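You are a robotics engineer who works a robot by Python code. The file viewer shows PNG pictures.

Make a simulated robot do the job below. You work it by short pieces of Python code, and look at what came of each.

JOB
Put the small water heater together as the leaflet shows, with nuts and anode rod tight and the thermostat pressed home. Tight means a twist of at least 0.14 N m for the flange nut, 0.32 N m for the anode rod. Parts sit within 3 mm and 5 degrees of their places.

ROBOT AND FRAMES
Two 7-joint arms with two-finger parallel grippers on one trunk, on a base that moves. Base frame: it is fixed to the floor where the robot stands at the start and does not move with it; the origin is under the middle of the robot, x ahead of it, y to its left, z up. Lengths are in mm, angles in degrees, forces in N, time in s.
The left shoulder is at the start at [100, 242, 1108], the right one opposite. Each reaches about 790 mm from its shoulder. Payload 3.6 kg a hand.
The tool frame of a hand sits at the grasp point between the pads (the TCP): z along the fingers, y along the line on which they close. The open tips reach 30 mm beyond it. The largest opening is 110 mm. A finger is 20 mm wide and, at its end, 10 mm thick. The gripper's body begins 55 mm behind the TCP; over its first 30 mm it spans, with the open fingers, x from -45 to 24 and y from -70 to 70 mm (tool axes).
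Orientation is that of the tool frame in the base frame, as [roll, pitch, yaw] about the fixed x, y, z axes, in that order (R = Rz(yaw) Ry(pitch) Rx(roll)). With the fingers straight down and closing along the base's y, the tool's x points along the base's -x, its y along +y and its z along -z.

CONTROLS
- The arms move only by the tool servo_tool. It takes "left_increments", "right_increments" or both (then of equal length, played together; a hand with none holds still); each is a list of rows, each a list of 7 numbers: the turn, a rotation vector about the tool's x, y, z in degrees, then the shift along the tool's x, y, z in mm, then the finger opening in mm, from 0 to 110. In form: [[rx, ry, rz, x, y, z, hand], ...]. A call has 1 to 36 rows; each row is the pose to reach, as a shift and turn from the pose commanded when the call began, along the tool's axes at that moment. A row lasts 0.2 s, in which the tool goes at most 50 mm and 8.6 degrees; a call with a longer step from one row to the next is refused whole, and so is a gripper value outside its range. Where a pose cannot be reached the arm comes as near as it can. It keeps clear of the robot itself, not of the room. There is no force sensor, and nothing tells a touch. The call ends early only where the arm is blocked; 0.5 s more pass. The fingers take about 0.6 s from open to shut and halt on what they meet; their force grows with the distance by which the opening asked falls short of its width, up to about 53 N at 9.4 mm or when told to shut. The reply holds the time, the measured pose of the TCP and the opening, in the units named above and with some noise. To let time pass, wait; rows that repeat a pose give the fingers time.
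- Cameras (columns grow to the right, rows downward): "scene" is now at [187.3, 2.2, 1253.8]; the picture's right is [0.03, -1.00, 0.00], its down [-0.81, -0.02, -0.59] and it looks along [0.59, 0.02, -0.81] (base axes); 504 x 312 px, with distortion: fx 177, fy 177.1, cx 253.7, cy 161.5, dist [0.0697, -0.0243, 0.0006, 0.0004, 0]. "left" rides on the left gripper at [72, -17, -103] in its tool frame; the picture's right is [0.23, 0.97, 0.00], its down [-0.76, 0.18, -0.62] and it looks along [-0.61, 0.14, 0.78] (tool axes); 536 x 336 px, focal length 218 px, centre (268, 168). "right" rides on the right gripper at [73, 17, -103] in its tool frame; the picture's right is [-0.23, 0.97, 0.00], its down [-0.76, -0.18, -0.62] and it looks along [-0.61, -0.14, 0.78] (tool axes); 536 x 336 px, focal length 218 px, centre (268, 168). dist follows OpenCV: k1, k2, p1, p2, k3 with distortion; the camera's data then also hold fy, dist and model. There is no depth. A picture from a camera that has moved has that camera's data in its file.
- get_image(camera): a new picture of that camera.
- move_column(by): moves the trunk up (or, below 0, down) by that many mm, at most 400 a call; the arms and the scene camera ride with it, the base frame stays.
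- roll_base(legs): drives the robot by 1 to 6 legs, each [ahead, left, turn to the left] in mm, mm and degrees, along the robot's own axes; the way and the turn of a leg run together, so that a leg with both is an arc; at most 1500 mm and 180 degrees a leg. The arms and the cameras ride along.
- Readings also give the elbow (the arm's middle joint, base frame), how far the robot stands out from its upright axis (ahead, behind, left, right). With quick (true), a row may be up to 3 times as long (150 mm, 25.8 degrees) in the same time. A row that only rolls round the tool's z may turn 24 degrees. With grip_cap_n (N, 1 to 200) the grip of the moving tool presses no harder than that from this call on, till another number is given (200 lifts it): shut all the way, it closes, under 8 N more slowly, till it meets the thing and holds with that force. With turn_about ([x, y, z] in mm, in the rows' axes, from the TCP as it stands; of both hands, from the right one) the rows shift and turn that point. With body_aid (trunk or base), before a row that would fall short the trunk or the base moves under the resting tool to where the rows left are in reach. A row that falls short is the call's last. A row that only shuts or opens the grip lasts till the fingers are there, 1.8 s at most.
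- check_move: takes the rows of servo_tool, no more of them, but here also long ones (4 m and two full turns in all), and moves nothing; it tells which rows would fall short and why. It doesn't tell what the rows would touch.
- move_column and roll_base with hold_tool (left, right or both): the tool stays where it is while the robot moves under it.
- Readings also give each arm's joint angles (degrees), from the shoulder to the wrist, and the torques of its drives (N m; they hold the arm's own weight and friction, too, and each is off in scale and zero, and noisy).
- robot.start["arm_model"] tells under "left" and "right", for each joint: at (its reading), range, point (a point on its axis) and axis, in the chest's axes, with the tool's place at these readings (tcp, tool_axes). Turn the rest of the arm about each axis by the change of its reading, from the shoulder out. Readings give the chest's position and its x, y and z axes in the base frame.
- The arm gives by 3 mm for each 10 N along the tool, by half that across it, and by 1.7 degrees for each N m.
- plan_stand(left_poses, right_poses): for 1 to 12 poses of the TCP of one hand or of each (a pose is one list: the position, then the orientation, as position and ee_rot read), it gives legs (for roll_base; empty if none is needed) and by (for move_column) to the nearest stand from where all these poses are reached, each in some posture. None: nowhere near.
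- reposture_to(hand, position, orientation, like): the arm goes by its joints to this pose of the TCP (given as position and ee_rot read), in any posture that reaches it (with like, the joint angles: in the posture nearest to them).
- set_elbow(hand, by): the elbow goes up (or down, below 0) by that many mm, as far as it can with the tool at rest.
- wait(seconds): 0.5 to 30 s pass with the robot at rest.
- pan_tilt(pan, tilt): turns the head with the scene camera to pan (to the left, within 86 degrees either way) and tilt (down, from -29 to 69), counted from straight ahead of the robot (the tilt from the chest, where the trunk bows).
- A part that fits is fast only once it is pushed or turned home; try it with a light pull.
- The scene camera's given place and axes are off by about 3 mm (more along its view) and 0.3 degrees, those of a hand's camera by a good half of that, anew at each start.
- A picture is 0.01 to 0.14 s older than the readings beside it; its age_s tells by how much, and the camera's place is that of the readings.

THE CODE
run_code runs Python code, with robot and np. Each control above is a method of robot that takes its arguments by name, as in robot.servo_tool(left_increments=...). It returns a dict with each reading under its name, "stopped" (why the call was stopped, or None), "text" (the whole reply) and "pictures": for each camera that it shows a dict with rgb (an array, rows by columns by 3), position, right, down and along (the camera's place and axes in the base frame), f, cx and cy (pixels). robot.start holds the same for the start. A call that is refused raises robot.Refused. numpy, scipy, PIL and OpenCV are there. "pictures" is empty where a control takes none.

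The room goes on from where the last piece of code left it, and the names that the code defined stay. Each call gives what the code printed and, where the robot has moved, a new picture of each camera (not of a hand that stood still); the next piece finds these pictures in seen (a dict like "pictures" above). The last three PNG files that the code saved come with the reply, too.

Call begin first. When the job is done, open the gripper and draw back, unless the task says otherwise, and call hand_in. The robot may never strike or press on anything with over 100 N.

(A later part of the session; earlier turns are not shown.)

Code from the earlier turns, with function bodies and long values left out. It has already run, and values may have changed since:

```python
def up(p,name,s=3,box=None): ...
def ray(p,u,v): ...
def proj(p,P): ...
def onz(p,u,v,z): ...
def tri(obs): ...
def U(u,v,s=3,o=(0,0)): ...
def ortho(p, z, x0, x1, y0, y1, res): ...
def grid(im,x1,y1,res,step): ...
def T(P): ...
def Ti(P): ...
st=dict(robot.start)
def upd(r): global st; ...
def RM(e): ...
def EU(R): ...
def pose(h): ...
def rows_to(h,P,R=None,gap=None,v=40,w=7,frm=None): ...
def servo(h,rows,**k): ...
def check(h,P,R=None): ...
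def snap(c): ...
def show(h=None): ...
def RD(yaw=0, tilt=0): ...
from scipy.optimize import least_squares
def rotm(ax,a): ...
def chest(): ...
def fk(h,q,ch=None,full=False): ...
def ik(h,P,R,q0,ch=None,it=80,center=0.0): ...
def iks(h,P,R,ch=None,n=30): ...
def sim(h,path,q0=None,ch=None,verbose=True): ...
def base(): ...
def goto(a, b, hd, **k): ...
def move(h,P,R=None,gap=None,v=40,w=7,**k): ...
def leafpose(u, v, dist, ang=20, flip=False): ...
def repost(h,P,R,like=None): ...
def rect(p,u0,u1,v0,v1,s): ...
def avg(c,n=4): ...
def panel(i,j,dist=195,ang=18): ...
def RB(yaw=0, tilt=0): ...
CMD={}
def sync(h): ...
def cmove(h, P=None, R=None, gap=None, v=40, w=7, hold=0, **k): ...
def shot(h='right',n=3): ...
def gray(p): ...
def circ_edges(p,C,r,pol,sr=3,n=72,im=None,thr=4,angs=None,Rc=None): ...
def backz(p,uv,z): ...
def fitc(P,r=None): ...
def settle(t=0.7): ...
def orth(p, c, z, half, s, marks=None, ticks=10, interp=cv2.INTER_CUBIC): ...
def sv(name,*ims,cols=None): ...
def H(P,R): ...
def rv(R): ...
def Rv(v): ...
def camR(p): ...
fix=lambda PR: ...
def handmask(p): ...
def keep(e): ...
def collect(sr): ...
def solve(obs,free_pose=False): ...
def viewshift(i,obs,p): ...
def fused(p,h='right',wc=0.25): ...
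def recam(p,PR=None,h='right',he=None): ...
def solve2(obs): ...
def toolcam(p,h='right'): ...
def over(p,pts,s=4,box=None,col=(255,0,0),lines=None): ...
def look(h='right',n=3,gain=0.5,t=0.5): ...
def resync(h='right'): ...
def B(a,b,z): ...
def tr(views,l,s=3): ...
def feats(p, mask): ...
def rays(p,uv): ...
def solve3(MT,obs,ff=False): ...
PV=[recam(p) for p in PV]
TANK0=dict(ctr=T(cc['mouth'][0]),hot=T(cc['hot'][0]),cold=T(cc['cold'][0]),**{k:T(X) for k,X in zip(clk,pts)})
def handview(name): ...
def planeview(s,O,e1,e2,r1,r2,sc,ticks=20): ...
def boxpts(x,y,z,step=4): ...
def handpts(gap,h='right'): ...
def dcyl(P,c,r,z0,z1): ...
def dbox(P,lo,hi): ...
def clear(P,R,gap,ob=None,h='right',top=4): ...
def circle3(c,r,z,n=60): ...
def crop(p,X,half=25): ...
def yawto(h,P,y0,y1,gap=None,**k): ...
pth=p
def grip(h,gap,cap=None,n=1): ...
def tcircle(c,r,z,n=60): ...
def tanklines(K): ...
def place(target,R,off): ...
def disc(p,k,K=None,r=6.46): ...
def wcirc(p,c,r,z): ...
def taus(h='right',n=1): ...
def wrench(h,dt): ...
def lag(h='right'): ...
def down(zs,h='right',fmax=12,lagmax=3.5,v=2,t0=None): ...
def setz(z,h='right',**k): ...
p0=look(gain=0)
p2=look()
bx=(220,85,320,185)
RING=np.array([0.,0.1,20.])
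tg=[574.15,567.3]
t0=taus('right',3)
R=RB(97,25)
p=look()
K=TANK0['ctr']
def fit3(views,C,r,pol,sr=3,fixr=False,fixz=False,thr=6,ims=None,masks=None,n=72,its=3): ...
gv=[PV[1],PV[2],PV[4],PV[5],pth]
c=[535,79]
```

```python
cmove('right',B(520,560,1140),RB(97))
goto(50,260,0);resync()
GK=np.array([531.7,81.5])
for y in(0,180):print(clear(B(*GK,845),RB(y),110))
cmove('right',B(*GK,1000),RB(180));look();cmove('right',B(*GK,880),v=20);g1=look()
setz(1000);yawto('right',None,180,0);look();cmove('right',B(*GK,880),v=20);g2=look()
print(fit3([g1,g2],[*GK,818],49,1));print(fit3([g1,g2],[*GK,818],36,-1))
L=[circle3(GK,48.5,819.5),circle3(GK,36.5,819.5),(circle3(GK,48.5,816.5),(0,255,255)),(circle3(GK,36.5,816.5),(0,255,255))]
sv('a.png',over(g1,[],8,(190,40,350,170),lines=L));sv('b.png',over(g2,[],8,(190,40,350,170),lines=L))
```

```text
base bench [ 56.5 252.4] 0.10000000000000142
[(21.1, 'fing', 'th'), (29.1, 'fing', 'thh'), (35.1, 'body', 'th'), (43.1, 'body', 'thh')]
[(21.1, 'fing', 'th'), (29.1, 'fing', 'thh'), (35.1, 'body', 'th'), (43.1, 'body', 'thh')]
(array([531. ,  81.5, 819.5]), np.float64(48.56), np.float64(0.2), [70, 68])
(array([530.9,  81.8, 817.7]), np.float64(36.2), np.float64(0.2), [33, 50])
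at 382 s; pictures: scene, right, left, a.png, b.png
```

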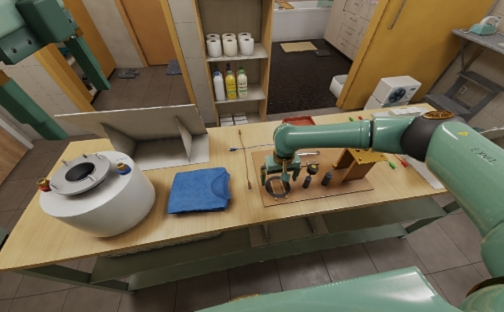

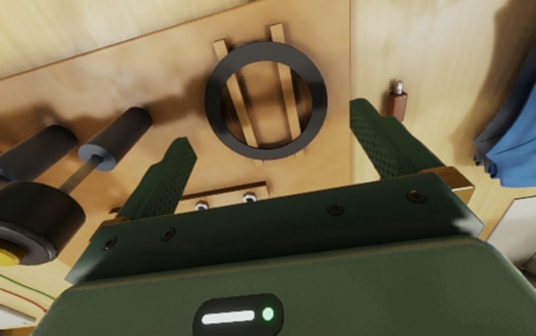

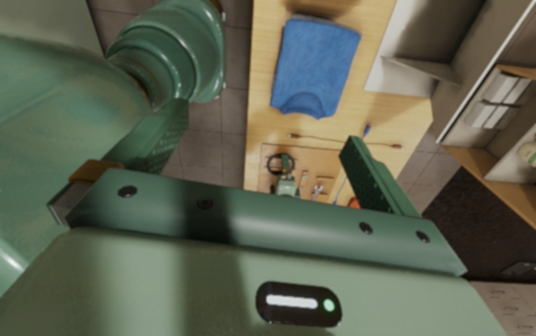

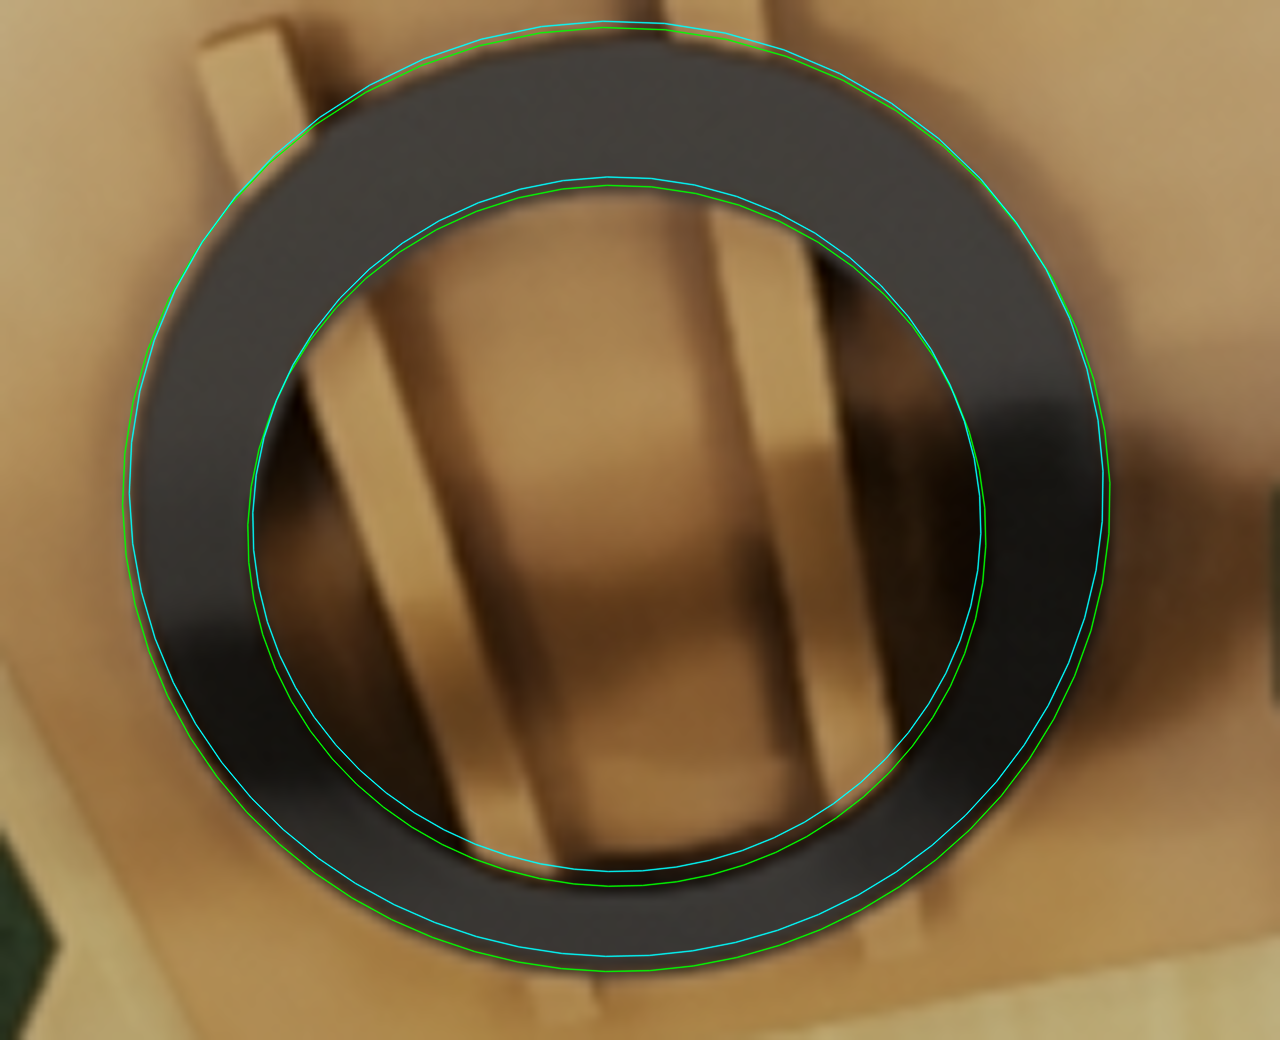

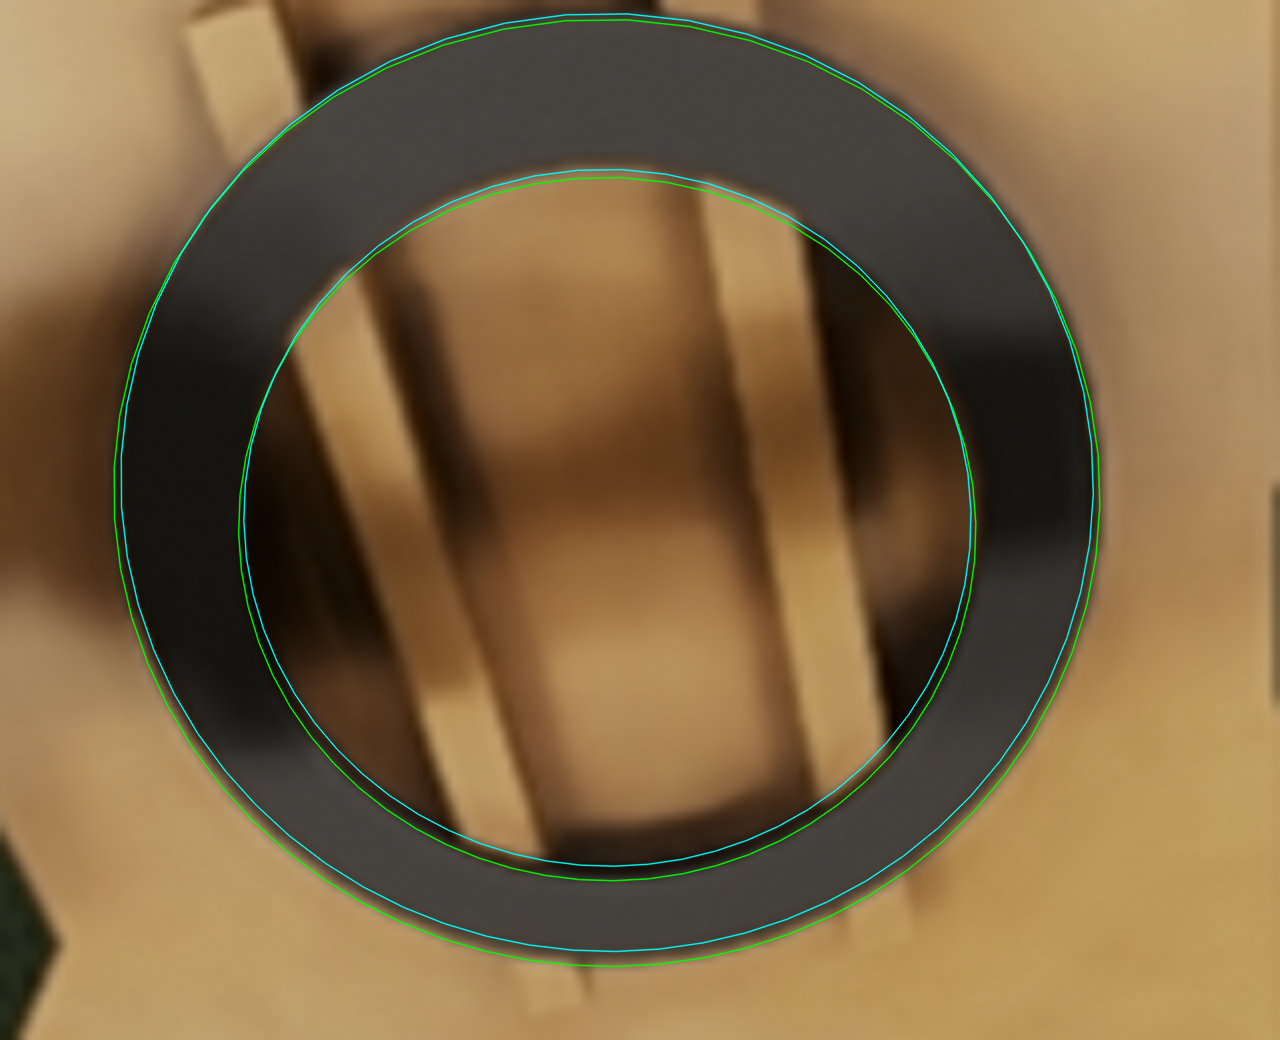

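```python
GK=np.array([531.0,81.6])
cmove('right',B(*GK,855),v=10);look();cmove('right',B(*GK,844.8),v=3);p0=look(gain=0);print(T(p0['fus'][0]))
grip('right',0,12);settle(0.5);print(st['right_finger_gap']);p1=look(gain=0)
setz(855,v=3);setz(890,v=12);p2=look();print(st['right_finger_gap'])
L=[tcircle((0,0),48.5,25.3),tcircle((0,0),36.3,25.3)]
sv('a.png',*[over(toolcam(p),[],4,(170,40,370,200),lines=L) for p in(p0,p1,p2)],cols=2)
```

```text
[530.8  81.9 844.4]
96.9
96.9
at 390 s; pictures: scene, right, a.png
```

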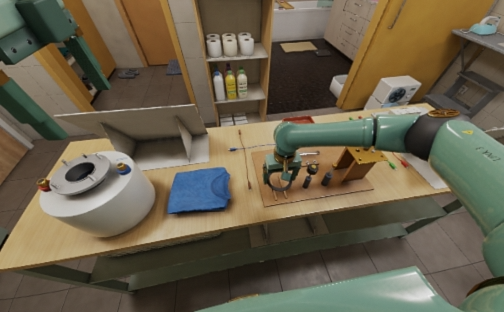

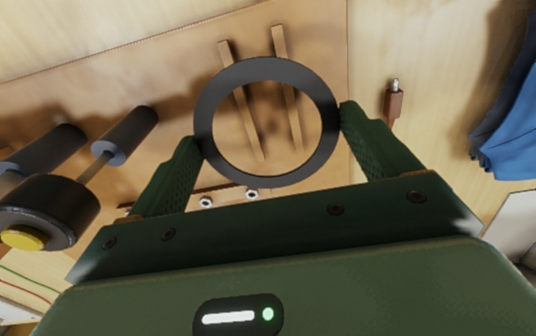

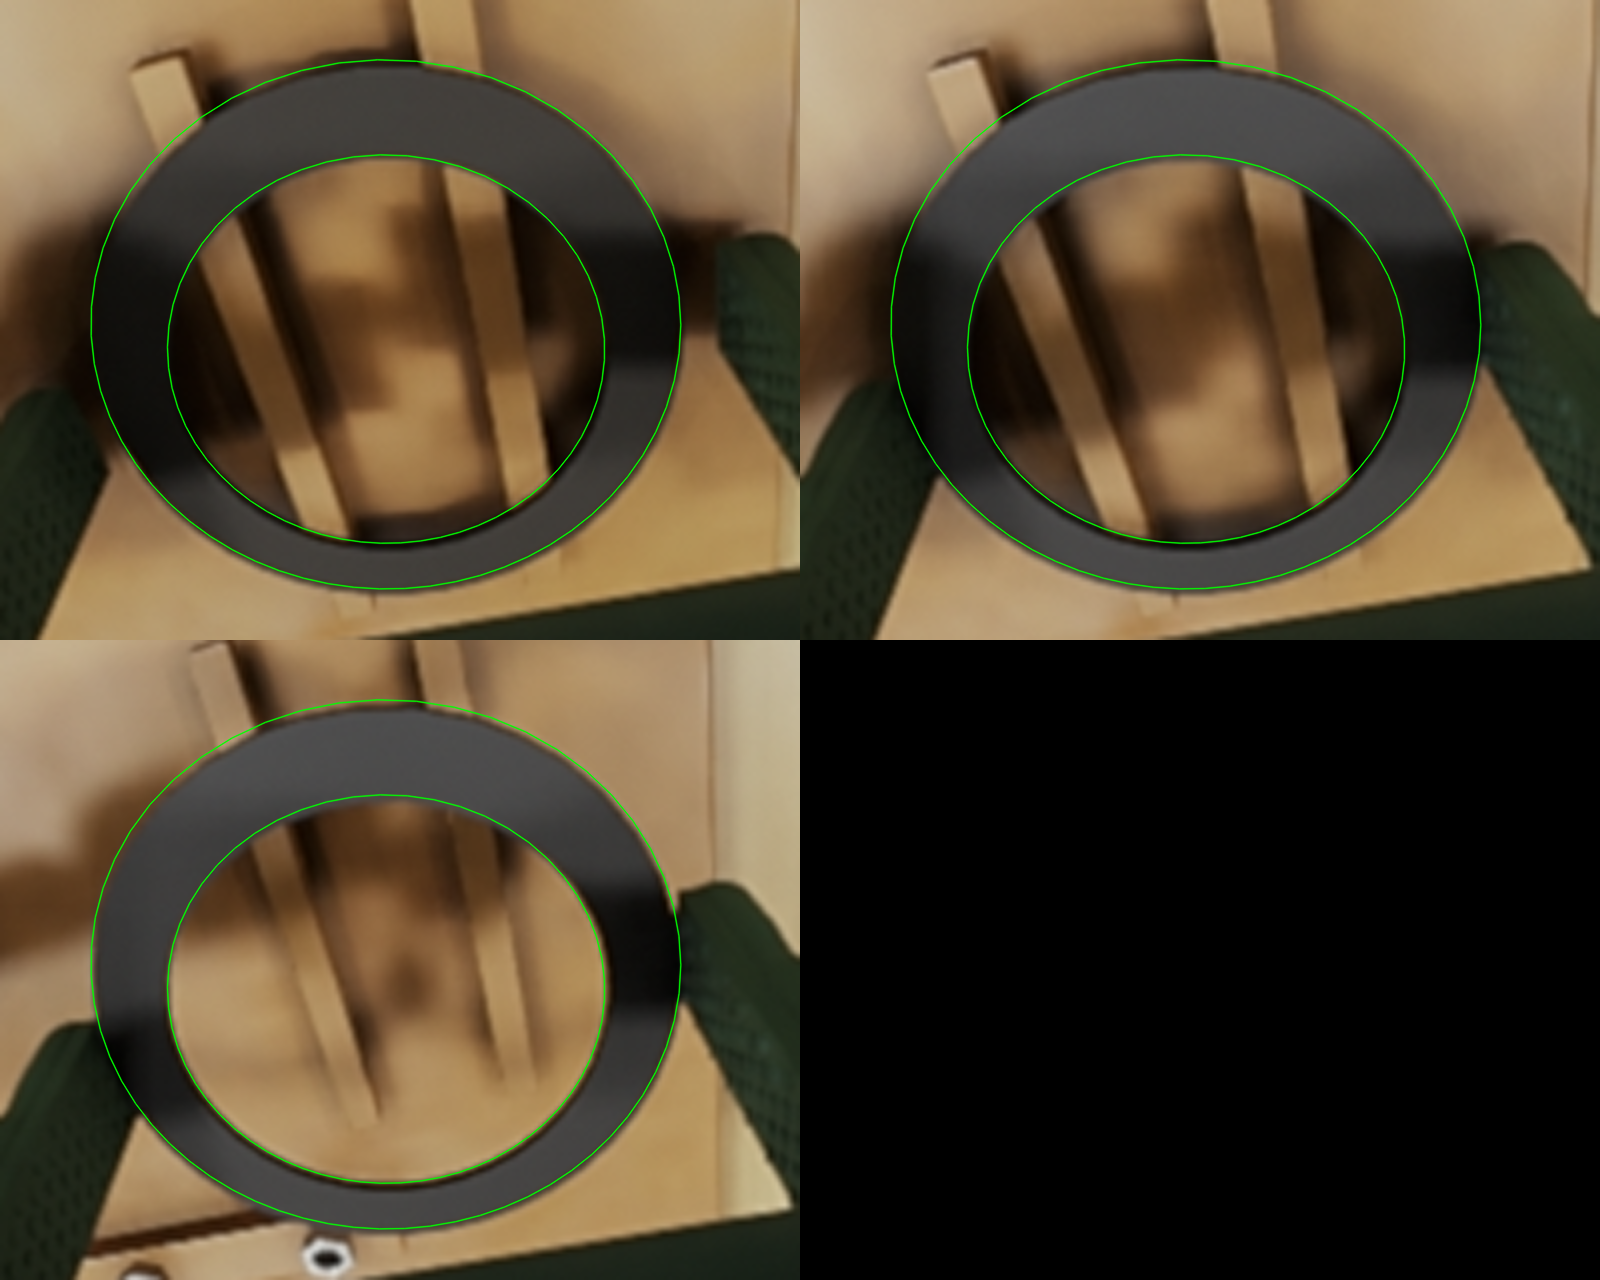

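```python
setz(1000,v=20);cmove('right',B(520,90,1130),RB(7.7),v=20)
goto(50,780,0);resync()
cmove('right',B(*TANK0['ctr'][:2],1130),RB(7.7),v=20);cmove('right',B(*TANK0['ctr'][:2],1070),v=15);p=look()
def gasket_in_hand(p):
    q=toolcam(p);C=np.array([-.8,0,26.5])
    for it in range(2):
        e=circ_edges(q,C,48.7,1,sr=2.5,angs=np.r_[-60:61:4,120:241:4],thr=8);x,m=fitc(backz(q,e,C[2]));C[:2]=x[:2]
    e=circ_edges(q,C,36.3,-1,sr=2.5,thr=8);x2,m2=fitc(backz(q,e,C[2]))
    return x,round(m,2),x2,round(m2,2)
print(gasket_in_hand(p2),gasket_in_hand(p),st['right_finger_gap'])
print(disc(p,'hot'),disc(p,'cold'))
sv('a.png',over(p,[],6,(140,20,400,190),lines=tanklines(TANK0)))
```

```text
base bench [ 47.7 776. ] 0.3000000000000007
(array([-1.9, -0.3, 49.4]), np.float64(0.11), array([-0.8,  0.1, 36.6]), np.float64(0.09)) (array([-1.8, -0. , 49.2]), np.float64(0.21), array([-0.9,  0.1, 36.7]), np.float64(0.1)) 96.9
(array([ 549.5,  751.1, 1002.4]), np.float64(0.22), 36) (array([ 574.4,  568.2, 1002.2]), np.float64(0.47), 36)
at 401 s; pictures: scene, right, left, a.png
```

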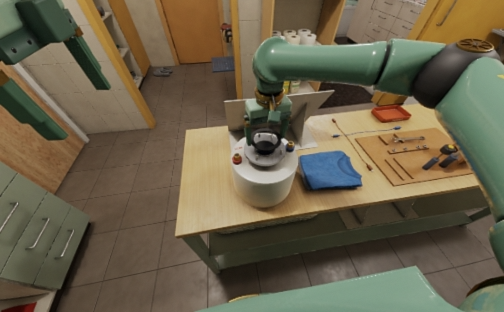

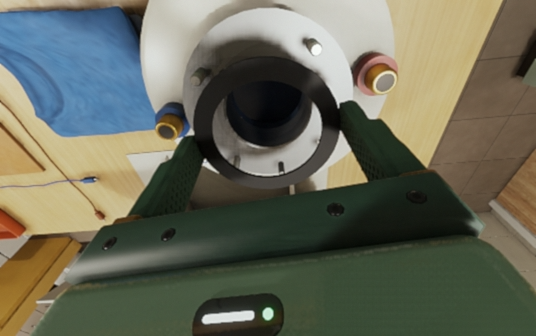

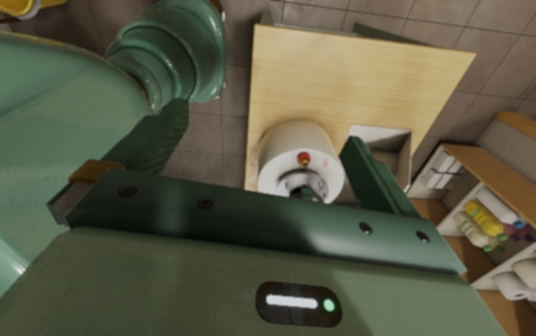

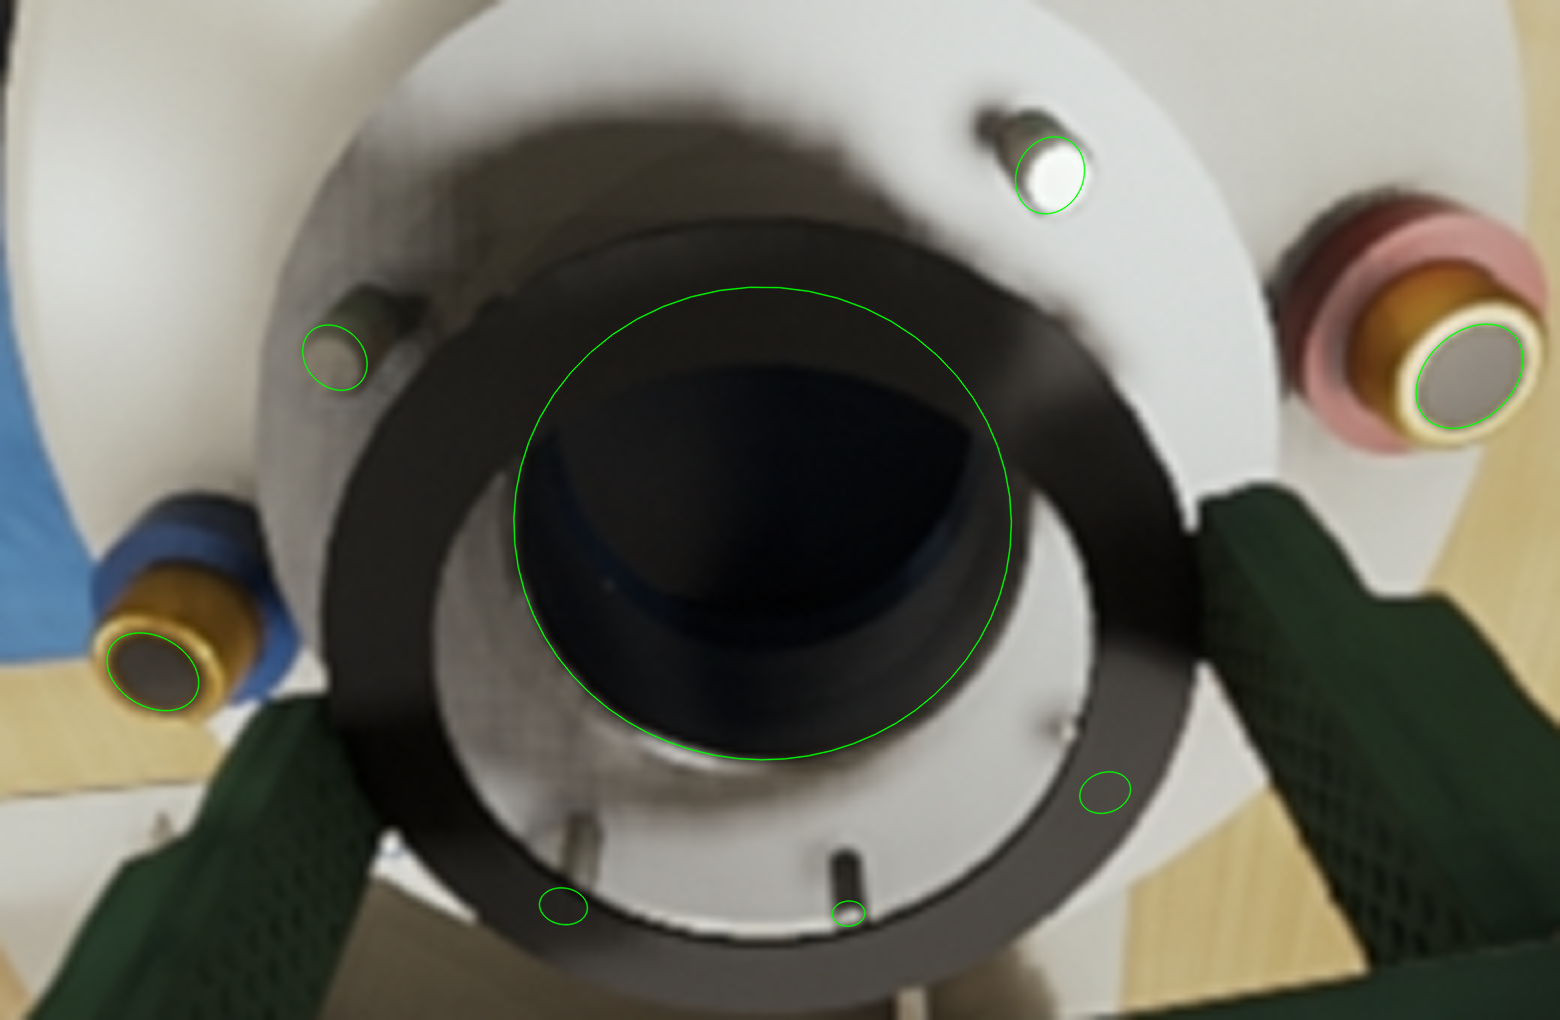

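```python
GO=np.array([-1.1,0,0]);R=RB(7.7);K=TANK0['ctr']
cmove('right',place(B(K[0],K[1]+.2,1056),R,GO),R,v=5);look()
cmove('right',place(B(K[0],K[1]+.2,1040.5),R,GO),R,v=3);p=look()
def mouth(p,C=None,sr=2.5):
    C=Ti(TANK0['ctr'] if C is None else C)
    for it in range(2):
        e=circ_edges(p,C,33.1,1,sr=sr,thr=8);x,m=fitc(backz(p,e,C[2]),33.1);C=np.r_[x,C[2]]
    return T(C),round(m,2),len(e)
m=mouth(p);P,Rr=p['fus'];print(m,'in tool',Rr.T@(Ti(m[0])-P),gasket_in_hand(p))
sv('a.png',over(p,[],8,(180,45,360,195),lines=[circle3(K,33.1,1007.7)]))
```

```text
(array([ 561.7,  659.4, 1007.7]), np.float64(0.17), 28) in tool [-1.   0.8 32.7] (array([-2. , -0.2, 49.2]), np.float64(0.11), array([-0.7, -0.3, 36.1]), np.float64(0.15))
at 404 s; pictures: scene, right, a.png
```

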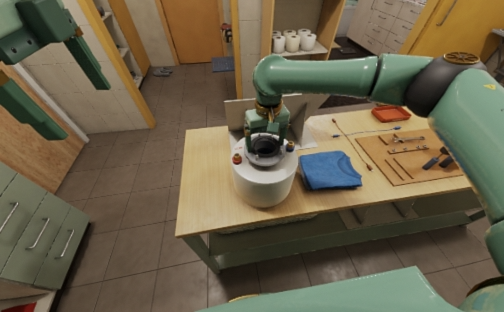

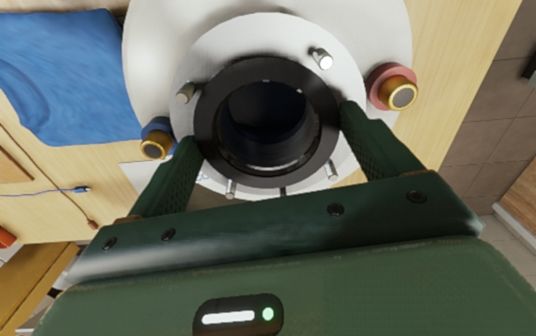

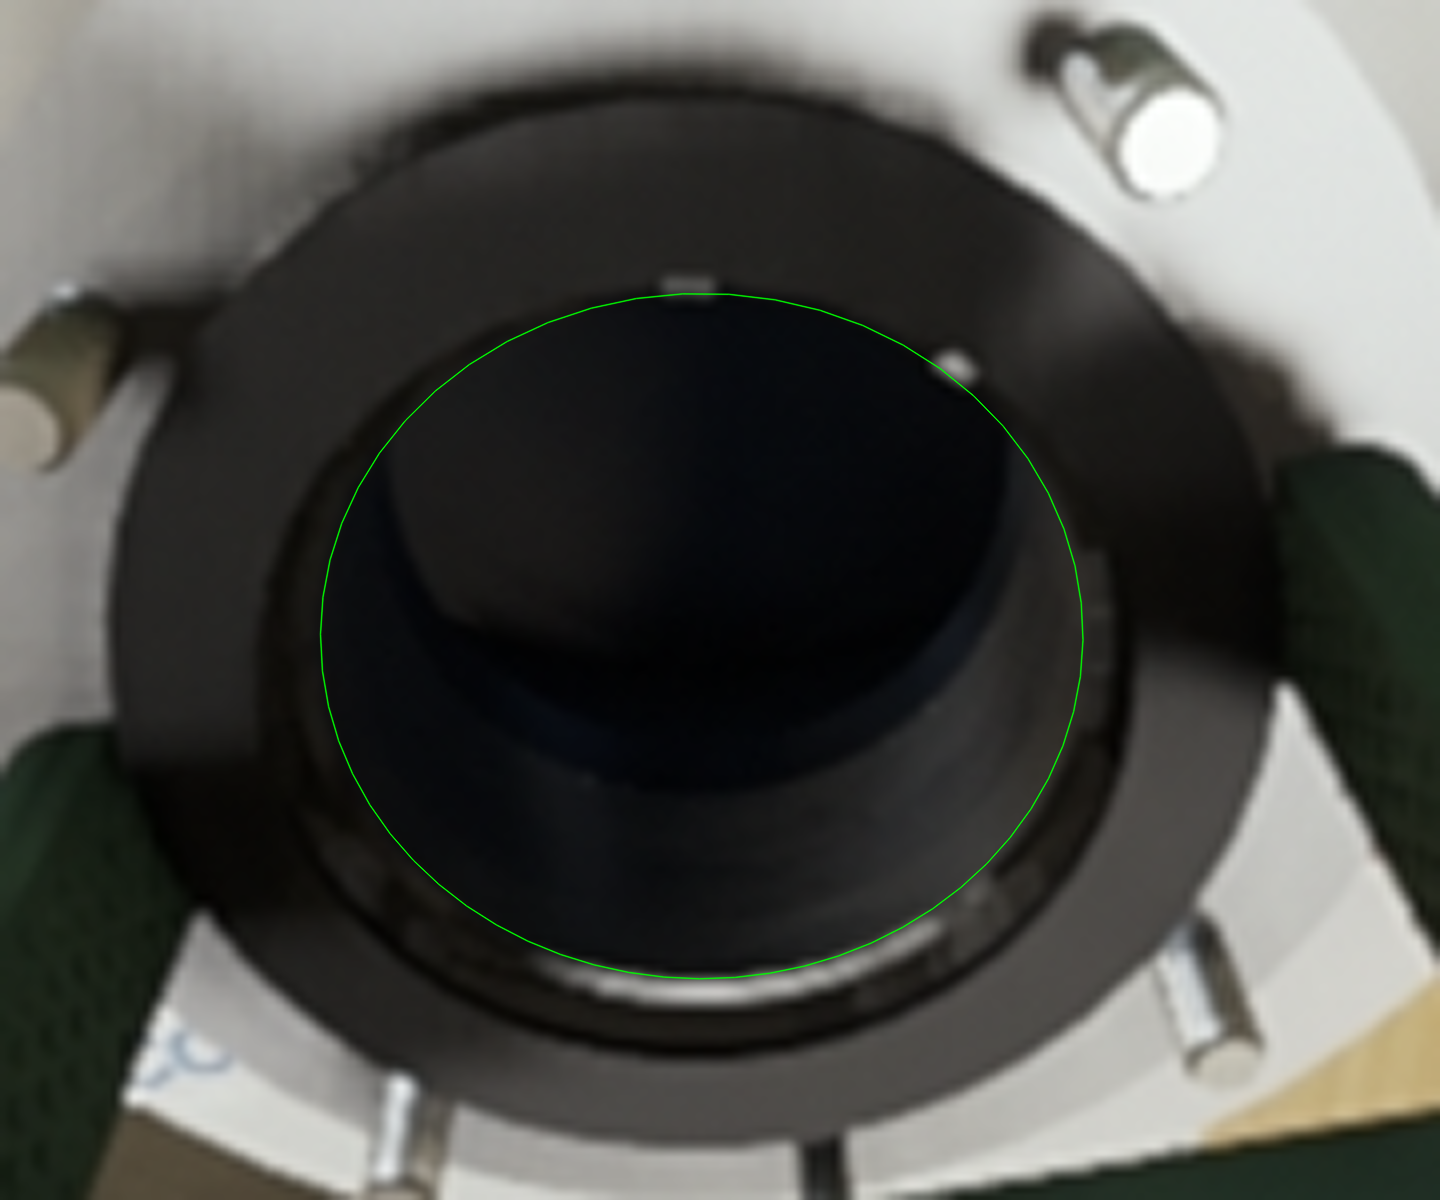

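```python
def tmove(d,h='right',**k):
    P,R=CMD[h];return cmove(h,P+R@np.array(d,float),**k)
tmove([0,0.7,0]);t0=taus('right',3)
down([1039,1038,1037,1036,1035,1034],t0=t0,fmax=4.5,lagmax=2);p=look(gain=0)
m=mouth(p);P,Rr=p['fus'];print(T(P),m,'in tool',Rr.T@(Ti(m[0])-P),gasket_in_hand(p))
sv('a.png',over(p,[],8,(180,45,360,195),lines=[circle3(K,33.1,1007.7)]))
```

```text
z 1039 lag [-0.1 -0.7 -0.3] F [-0.3  0.3  0.4] Tz -0.05 gap 96.9
z 1038 lag [-0.1 -0.7  0.2] F [-2.4 -2.   1. ] Tz -0.03 gap 96.9
z 1037 lag [-0.6  0.7  0.1] F [1.2 0.8 0.7] Tz 0.05 gap 96.9
z 1036 lag [-0.3 -0.8 -0.8] F [-1.3 -1.1  0.6] Tz -0.01 gap 96.9
z 1035 lag [-0.8 -0.5 -0.3] F [ 1.7  0.5 -0.9] Tz 0.06 gap 96.9
z 1034 lag [-0.6  0.3  0.5] F [-1.2 -1.3  3.2] Tz -0.04 gap 96.9
[ 560.5  660.1 1035.1] (array([ 561.5,  659.8, 1007.7]), np.float64(0.12), 49) in tool [-1.  -0.4 27.4] (array([-1.9, -0.2, 49.3]), np.float64(0.17), array([-1. , -0.3, 35.6]), np.float64(0.11))
at 409 s; pictures: scene, right, a.png
```

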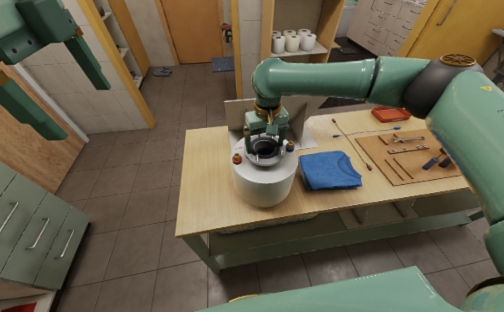

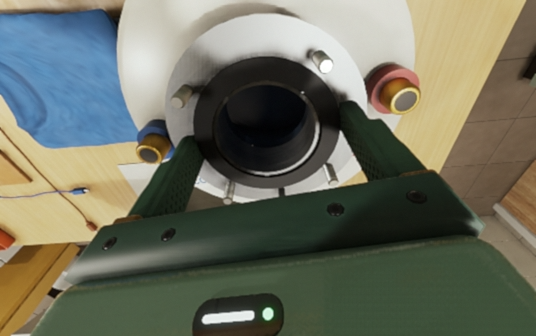

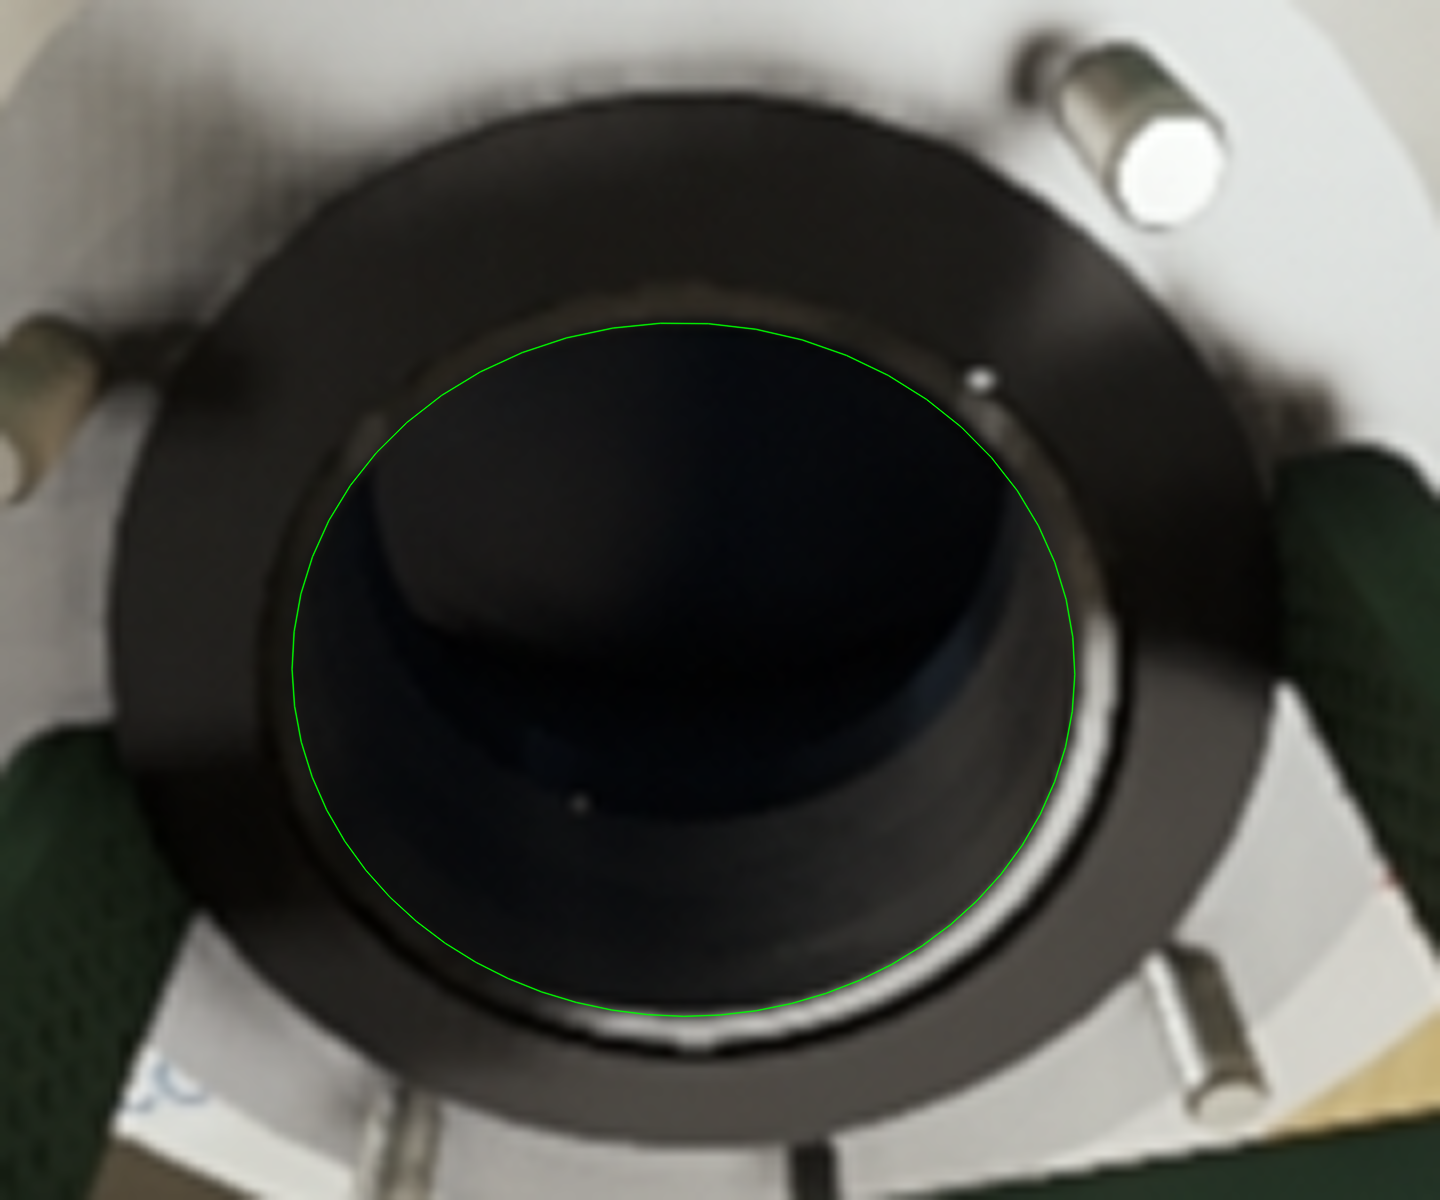

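```python
setz(1035.2);grip('right',106);settle();setz(1045,v=4);setz(1075,v=15,gap=110);p1=look()
R=RB(7.7,25);cmove('right',B(561.6,659.2,1007)-R[:,2]*75,R);p2=look()
R=RB(97,25);cmove('right',B(561.6,659.2,1007)-R[:,2]*75,R);p3=look()
R=RB(187.7,0);cmove('right',B(561.6,659.2,1080),R);p4=look()
print(fit3([p1,p4],[*K[:2],1007.5],49,1),fit3([p1,p4],K,33.1,1))
L=[circle3(K,33.1,1007.7),circle3(K,49,1008.2)]
sv('a.png',*[over(p,[],4,(170,20,370,180),lines=L) for p in(p1,p2,p3,p4)],cols=2);gasv=[p1,p2,p3,p4]
```

```text
(array([ 561.4,  659.2, 1007.7]), np.float64(48.49), np.float64(0.12), [71, 70]) (array([ 561.7,  659.3, 1007.4]), np.float64(33.27), np.float64(0.09), [72, 65])
at 423 s; pictures: scene, right, a.png
```

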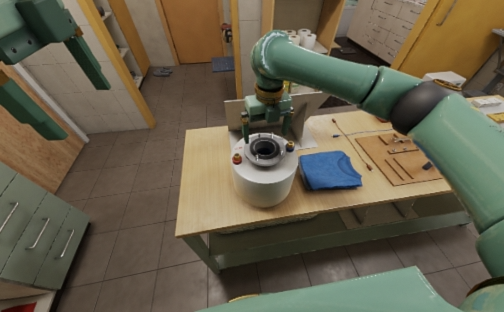

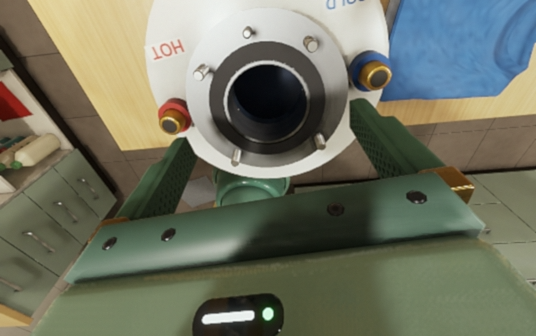

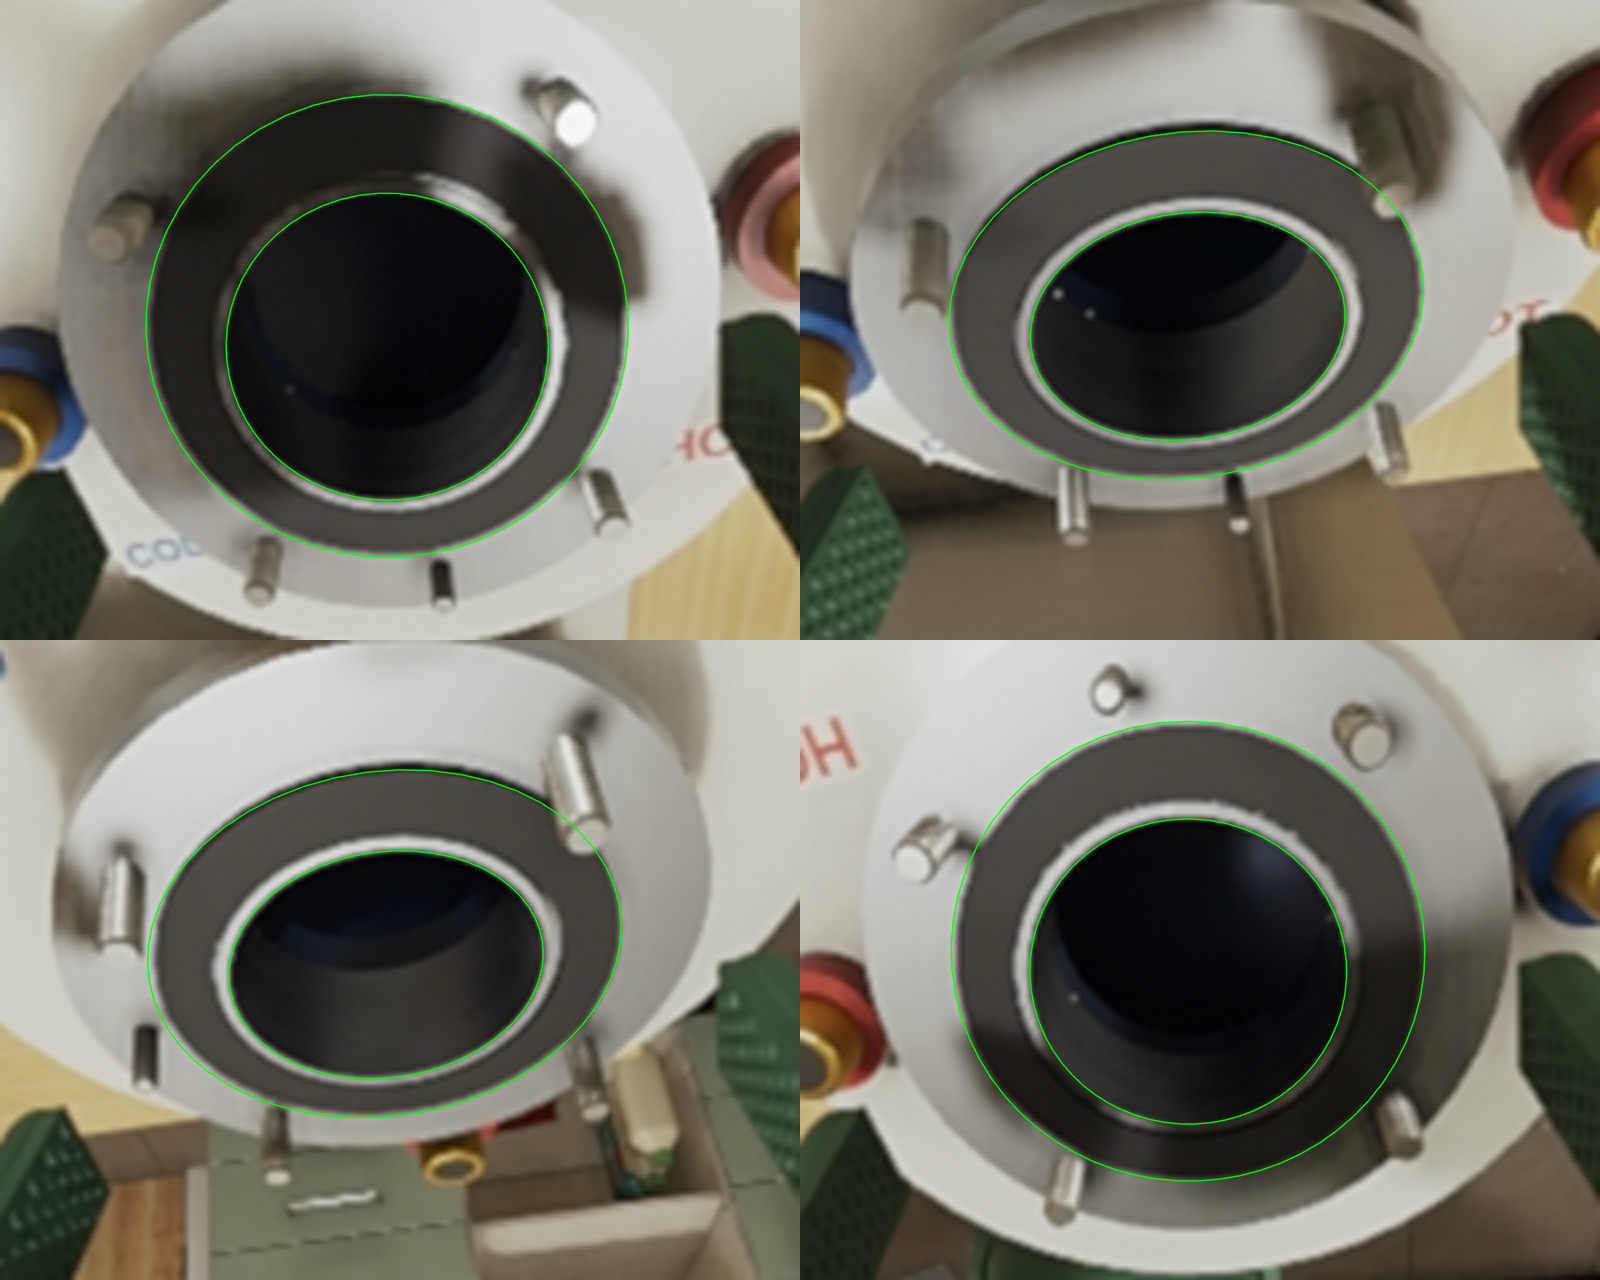

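```python
np.set_printoptions(precision=2)
ck={'nh':[(575,124),(591,201),(596,472),(259,574)],'nc':[(108,241),(121,311),(586,196),(608,509)],'fc':[(259,592),(275,537),(120,313),(570,107)],'fh':[(612,521),(594,471),(278,537),(113,224)],'pin':[(444,602),(440,525),(146,446),(307,56)]}
ST={}
for k,l in ck.items():
    X,r=tri([(p,*U(u,v_,4,(170,20))) for p,(u,v_) in zip(gasv,l)]);ST[k]=T(X);d=ST[k]-TANK0['ctr'];print(k,ST[k],TANK0[k],np.hypot(*d[:2]).round(2),np.degrees(np.arctan2(d[1],d[0])).round(2),r)
np.set_printoptions(precision=1)
cmove('right',B(520,560,1150),RB(180))
goto(50,0,0);resync()
PLV=[]
for y in (180,90,0):
    cmove('right',B(550,-223,1150),RB(y)) if y==180 else None
    cmove('right',B(550,-223,1045),RB(y),v=25);PLV.append(look())
up(PLV[0],'a.png',6,(140,10,400,190));up(PLV[1],'b.png',6,(140,10,400,190));up(PLV[2],'c.png',6,(140,10,400,190))
```

```text
nh [ 517.31  693.29 1024.76] [ 517.25  693.16 1023.01] 55.92 142.42 [[-0.3, -0.0], [0.2, -0.2], [-0.6, -0.2], [-0.1, 0.6]]
nc [ 527.63  614.76 1024.44] [ 527.85  614.8  1022.26] 55.94 -127.43 [[-0.3, 0.0], [0.2, 0.0], [-0.3, -0.3], [-0.2, 0.3]]
fc [ 606.06  625.35 1024.18] [ 606.59  625.18 1024.06] 55.85 -37.29 [[-0.3, 0.3], [-0.0, -0.3], [-0.1, 0.2], [-0.4, 0.2]]
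fh [ 595.18  704.09 1023.87] [ 595.52  703.8  1022.04] 56.06 53.23 [[0.1, 0.8], [0.2, -0.0], [0.1, -0.6], [-0.1, 0.5]]
pin [ 616.46  666.91 1020.18] [ 616.68  666.86 1018.62] 55.37 8.02 [[-0.2, 0.3], [-0.2, -0.4], [-0.3, 0.2], [-0.4, 0.6]]
base bench [46.6 -3.2] -0.1999999999999993
at 439 s; pictures: scene, right, left, a.png, b.png, c.png
```

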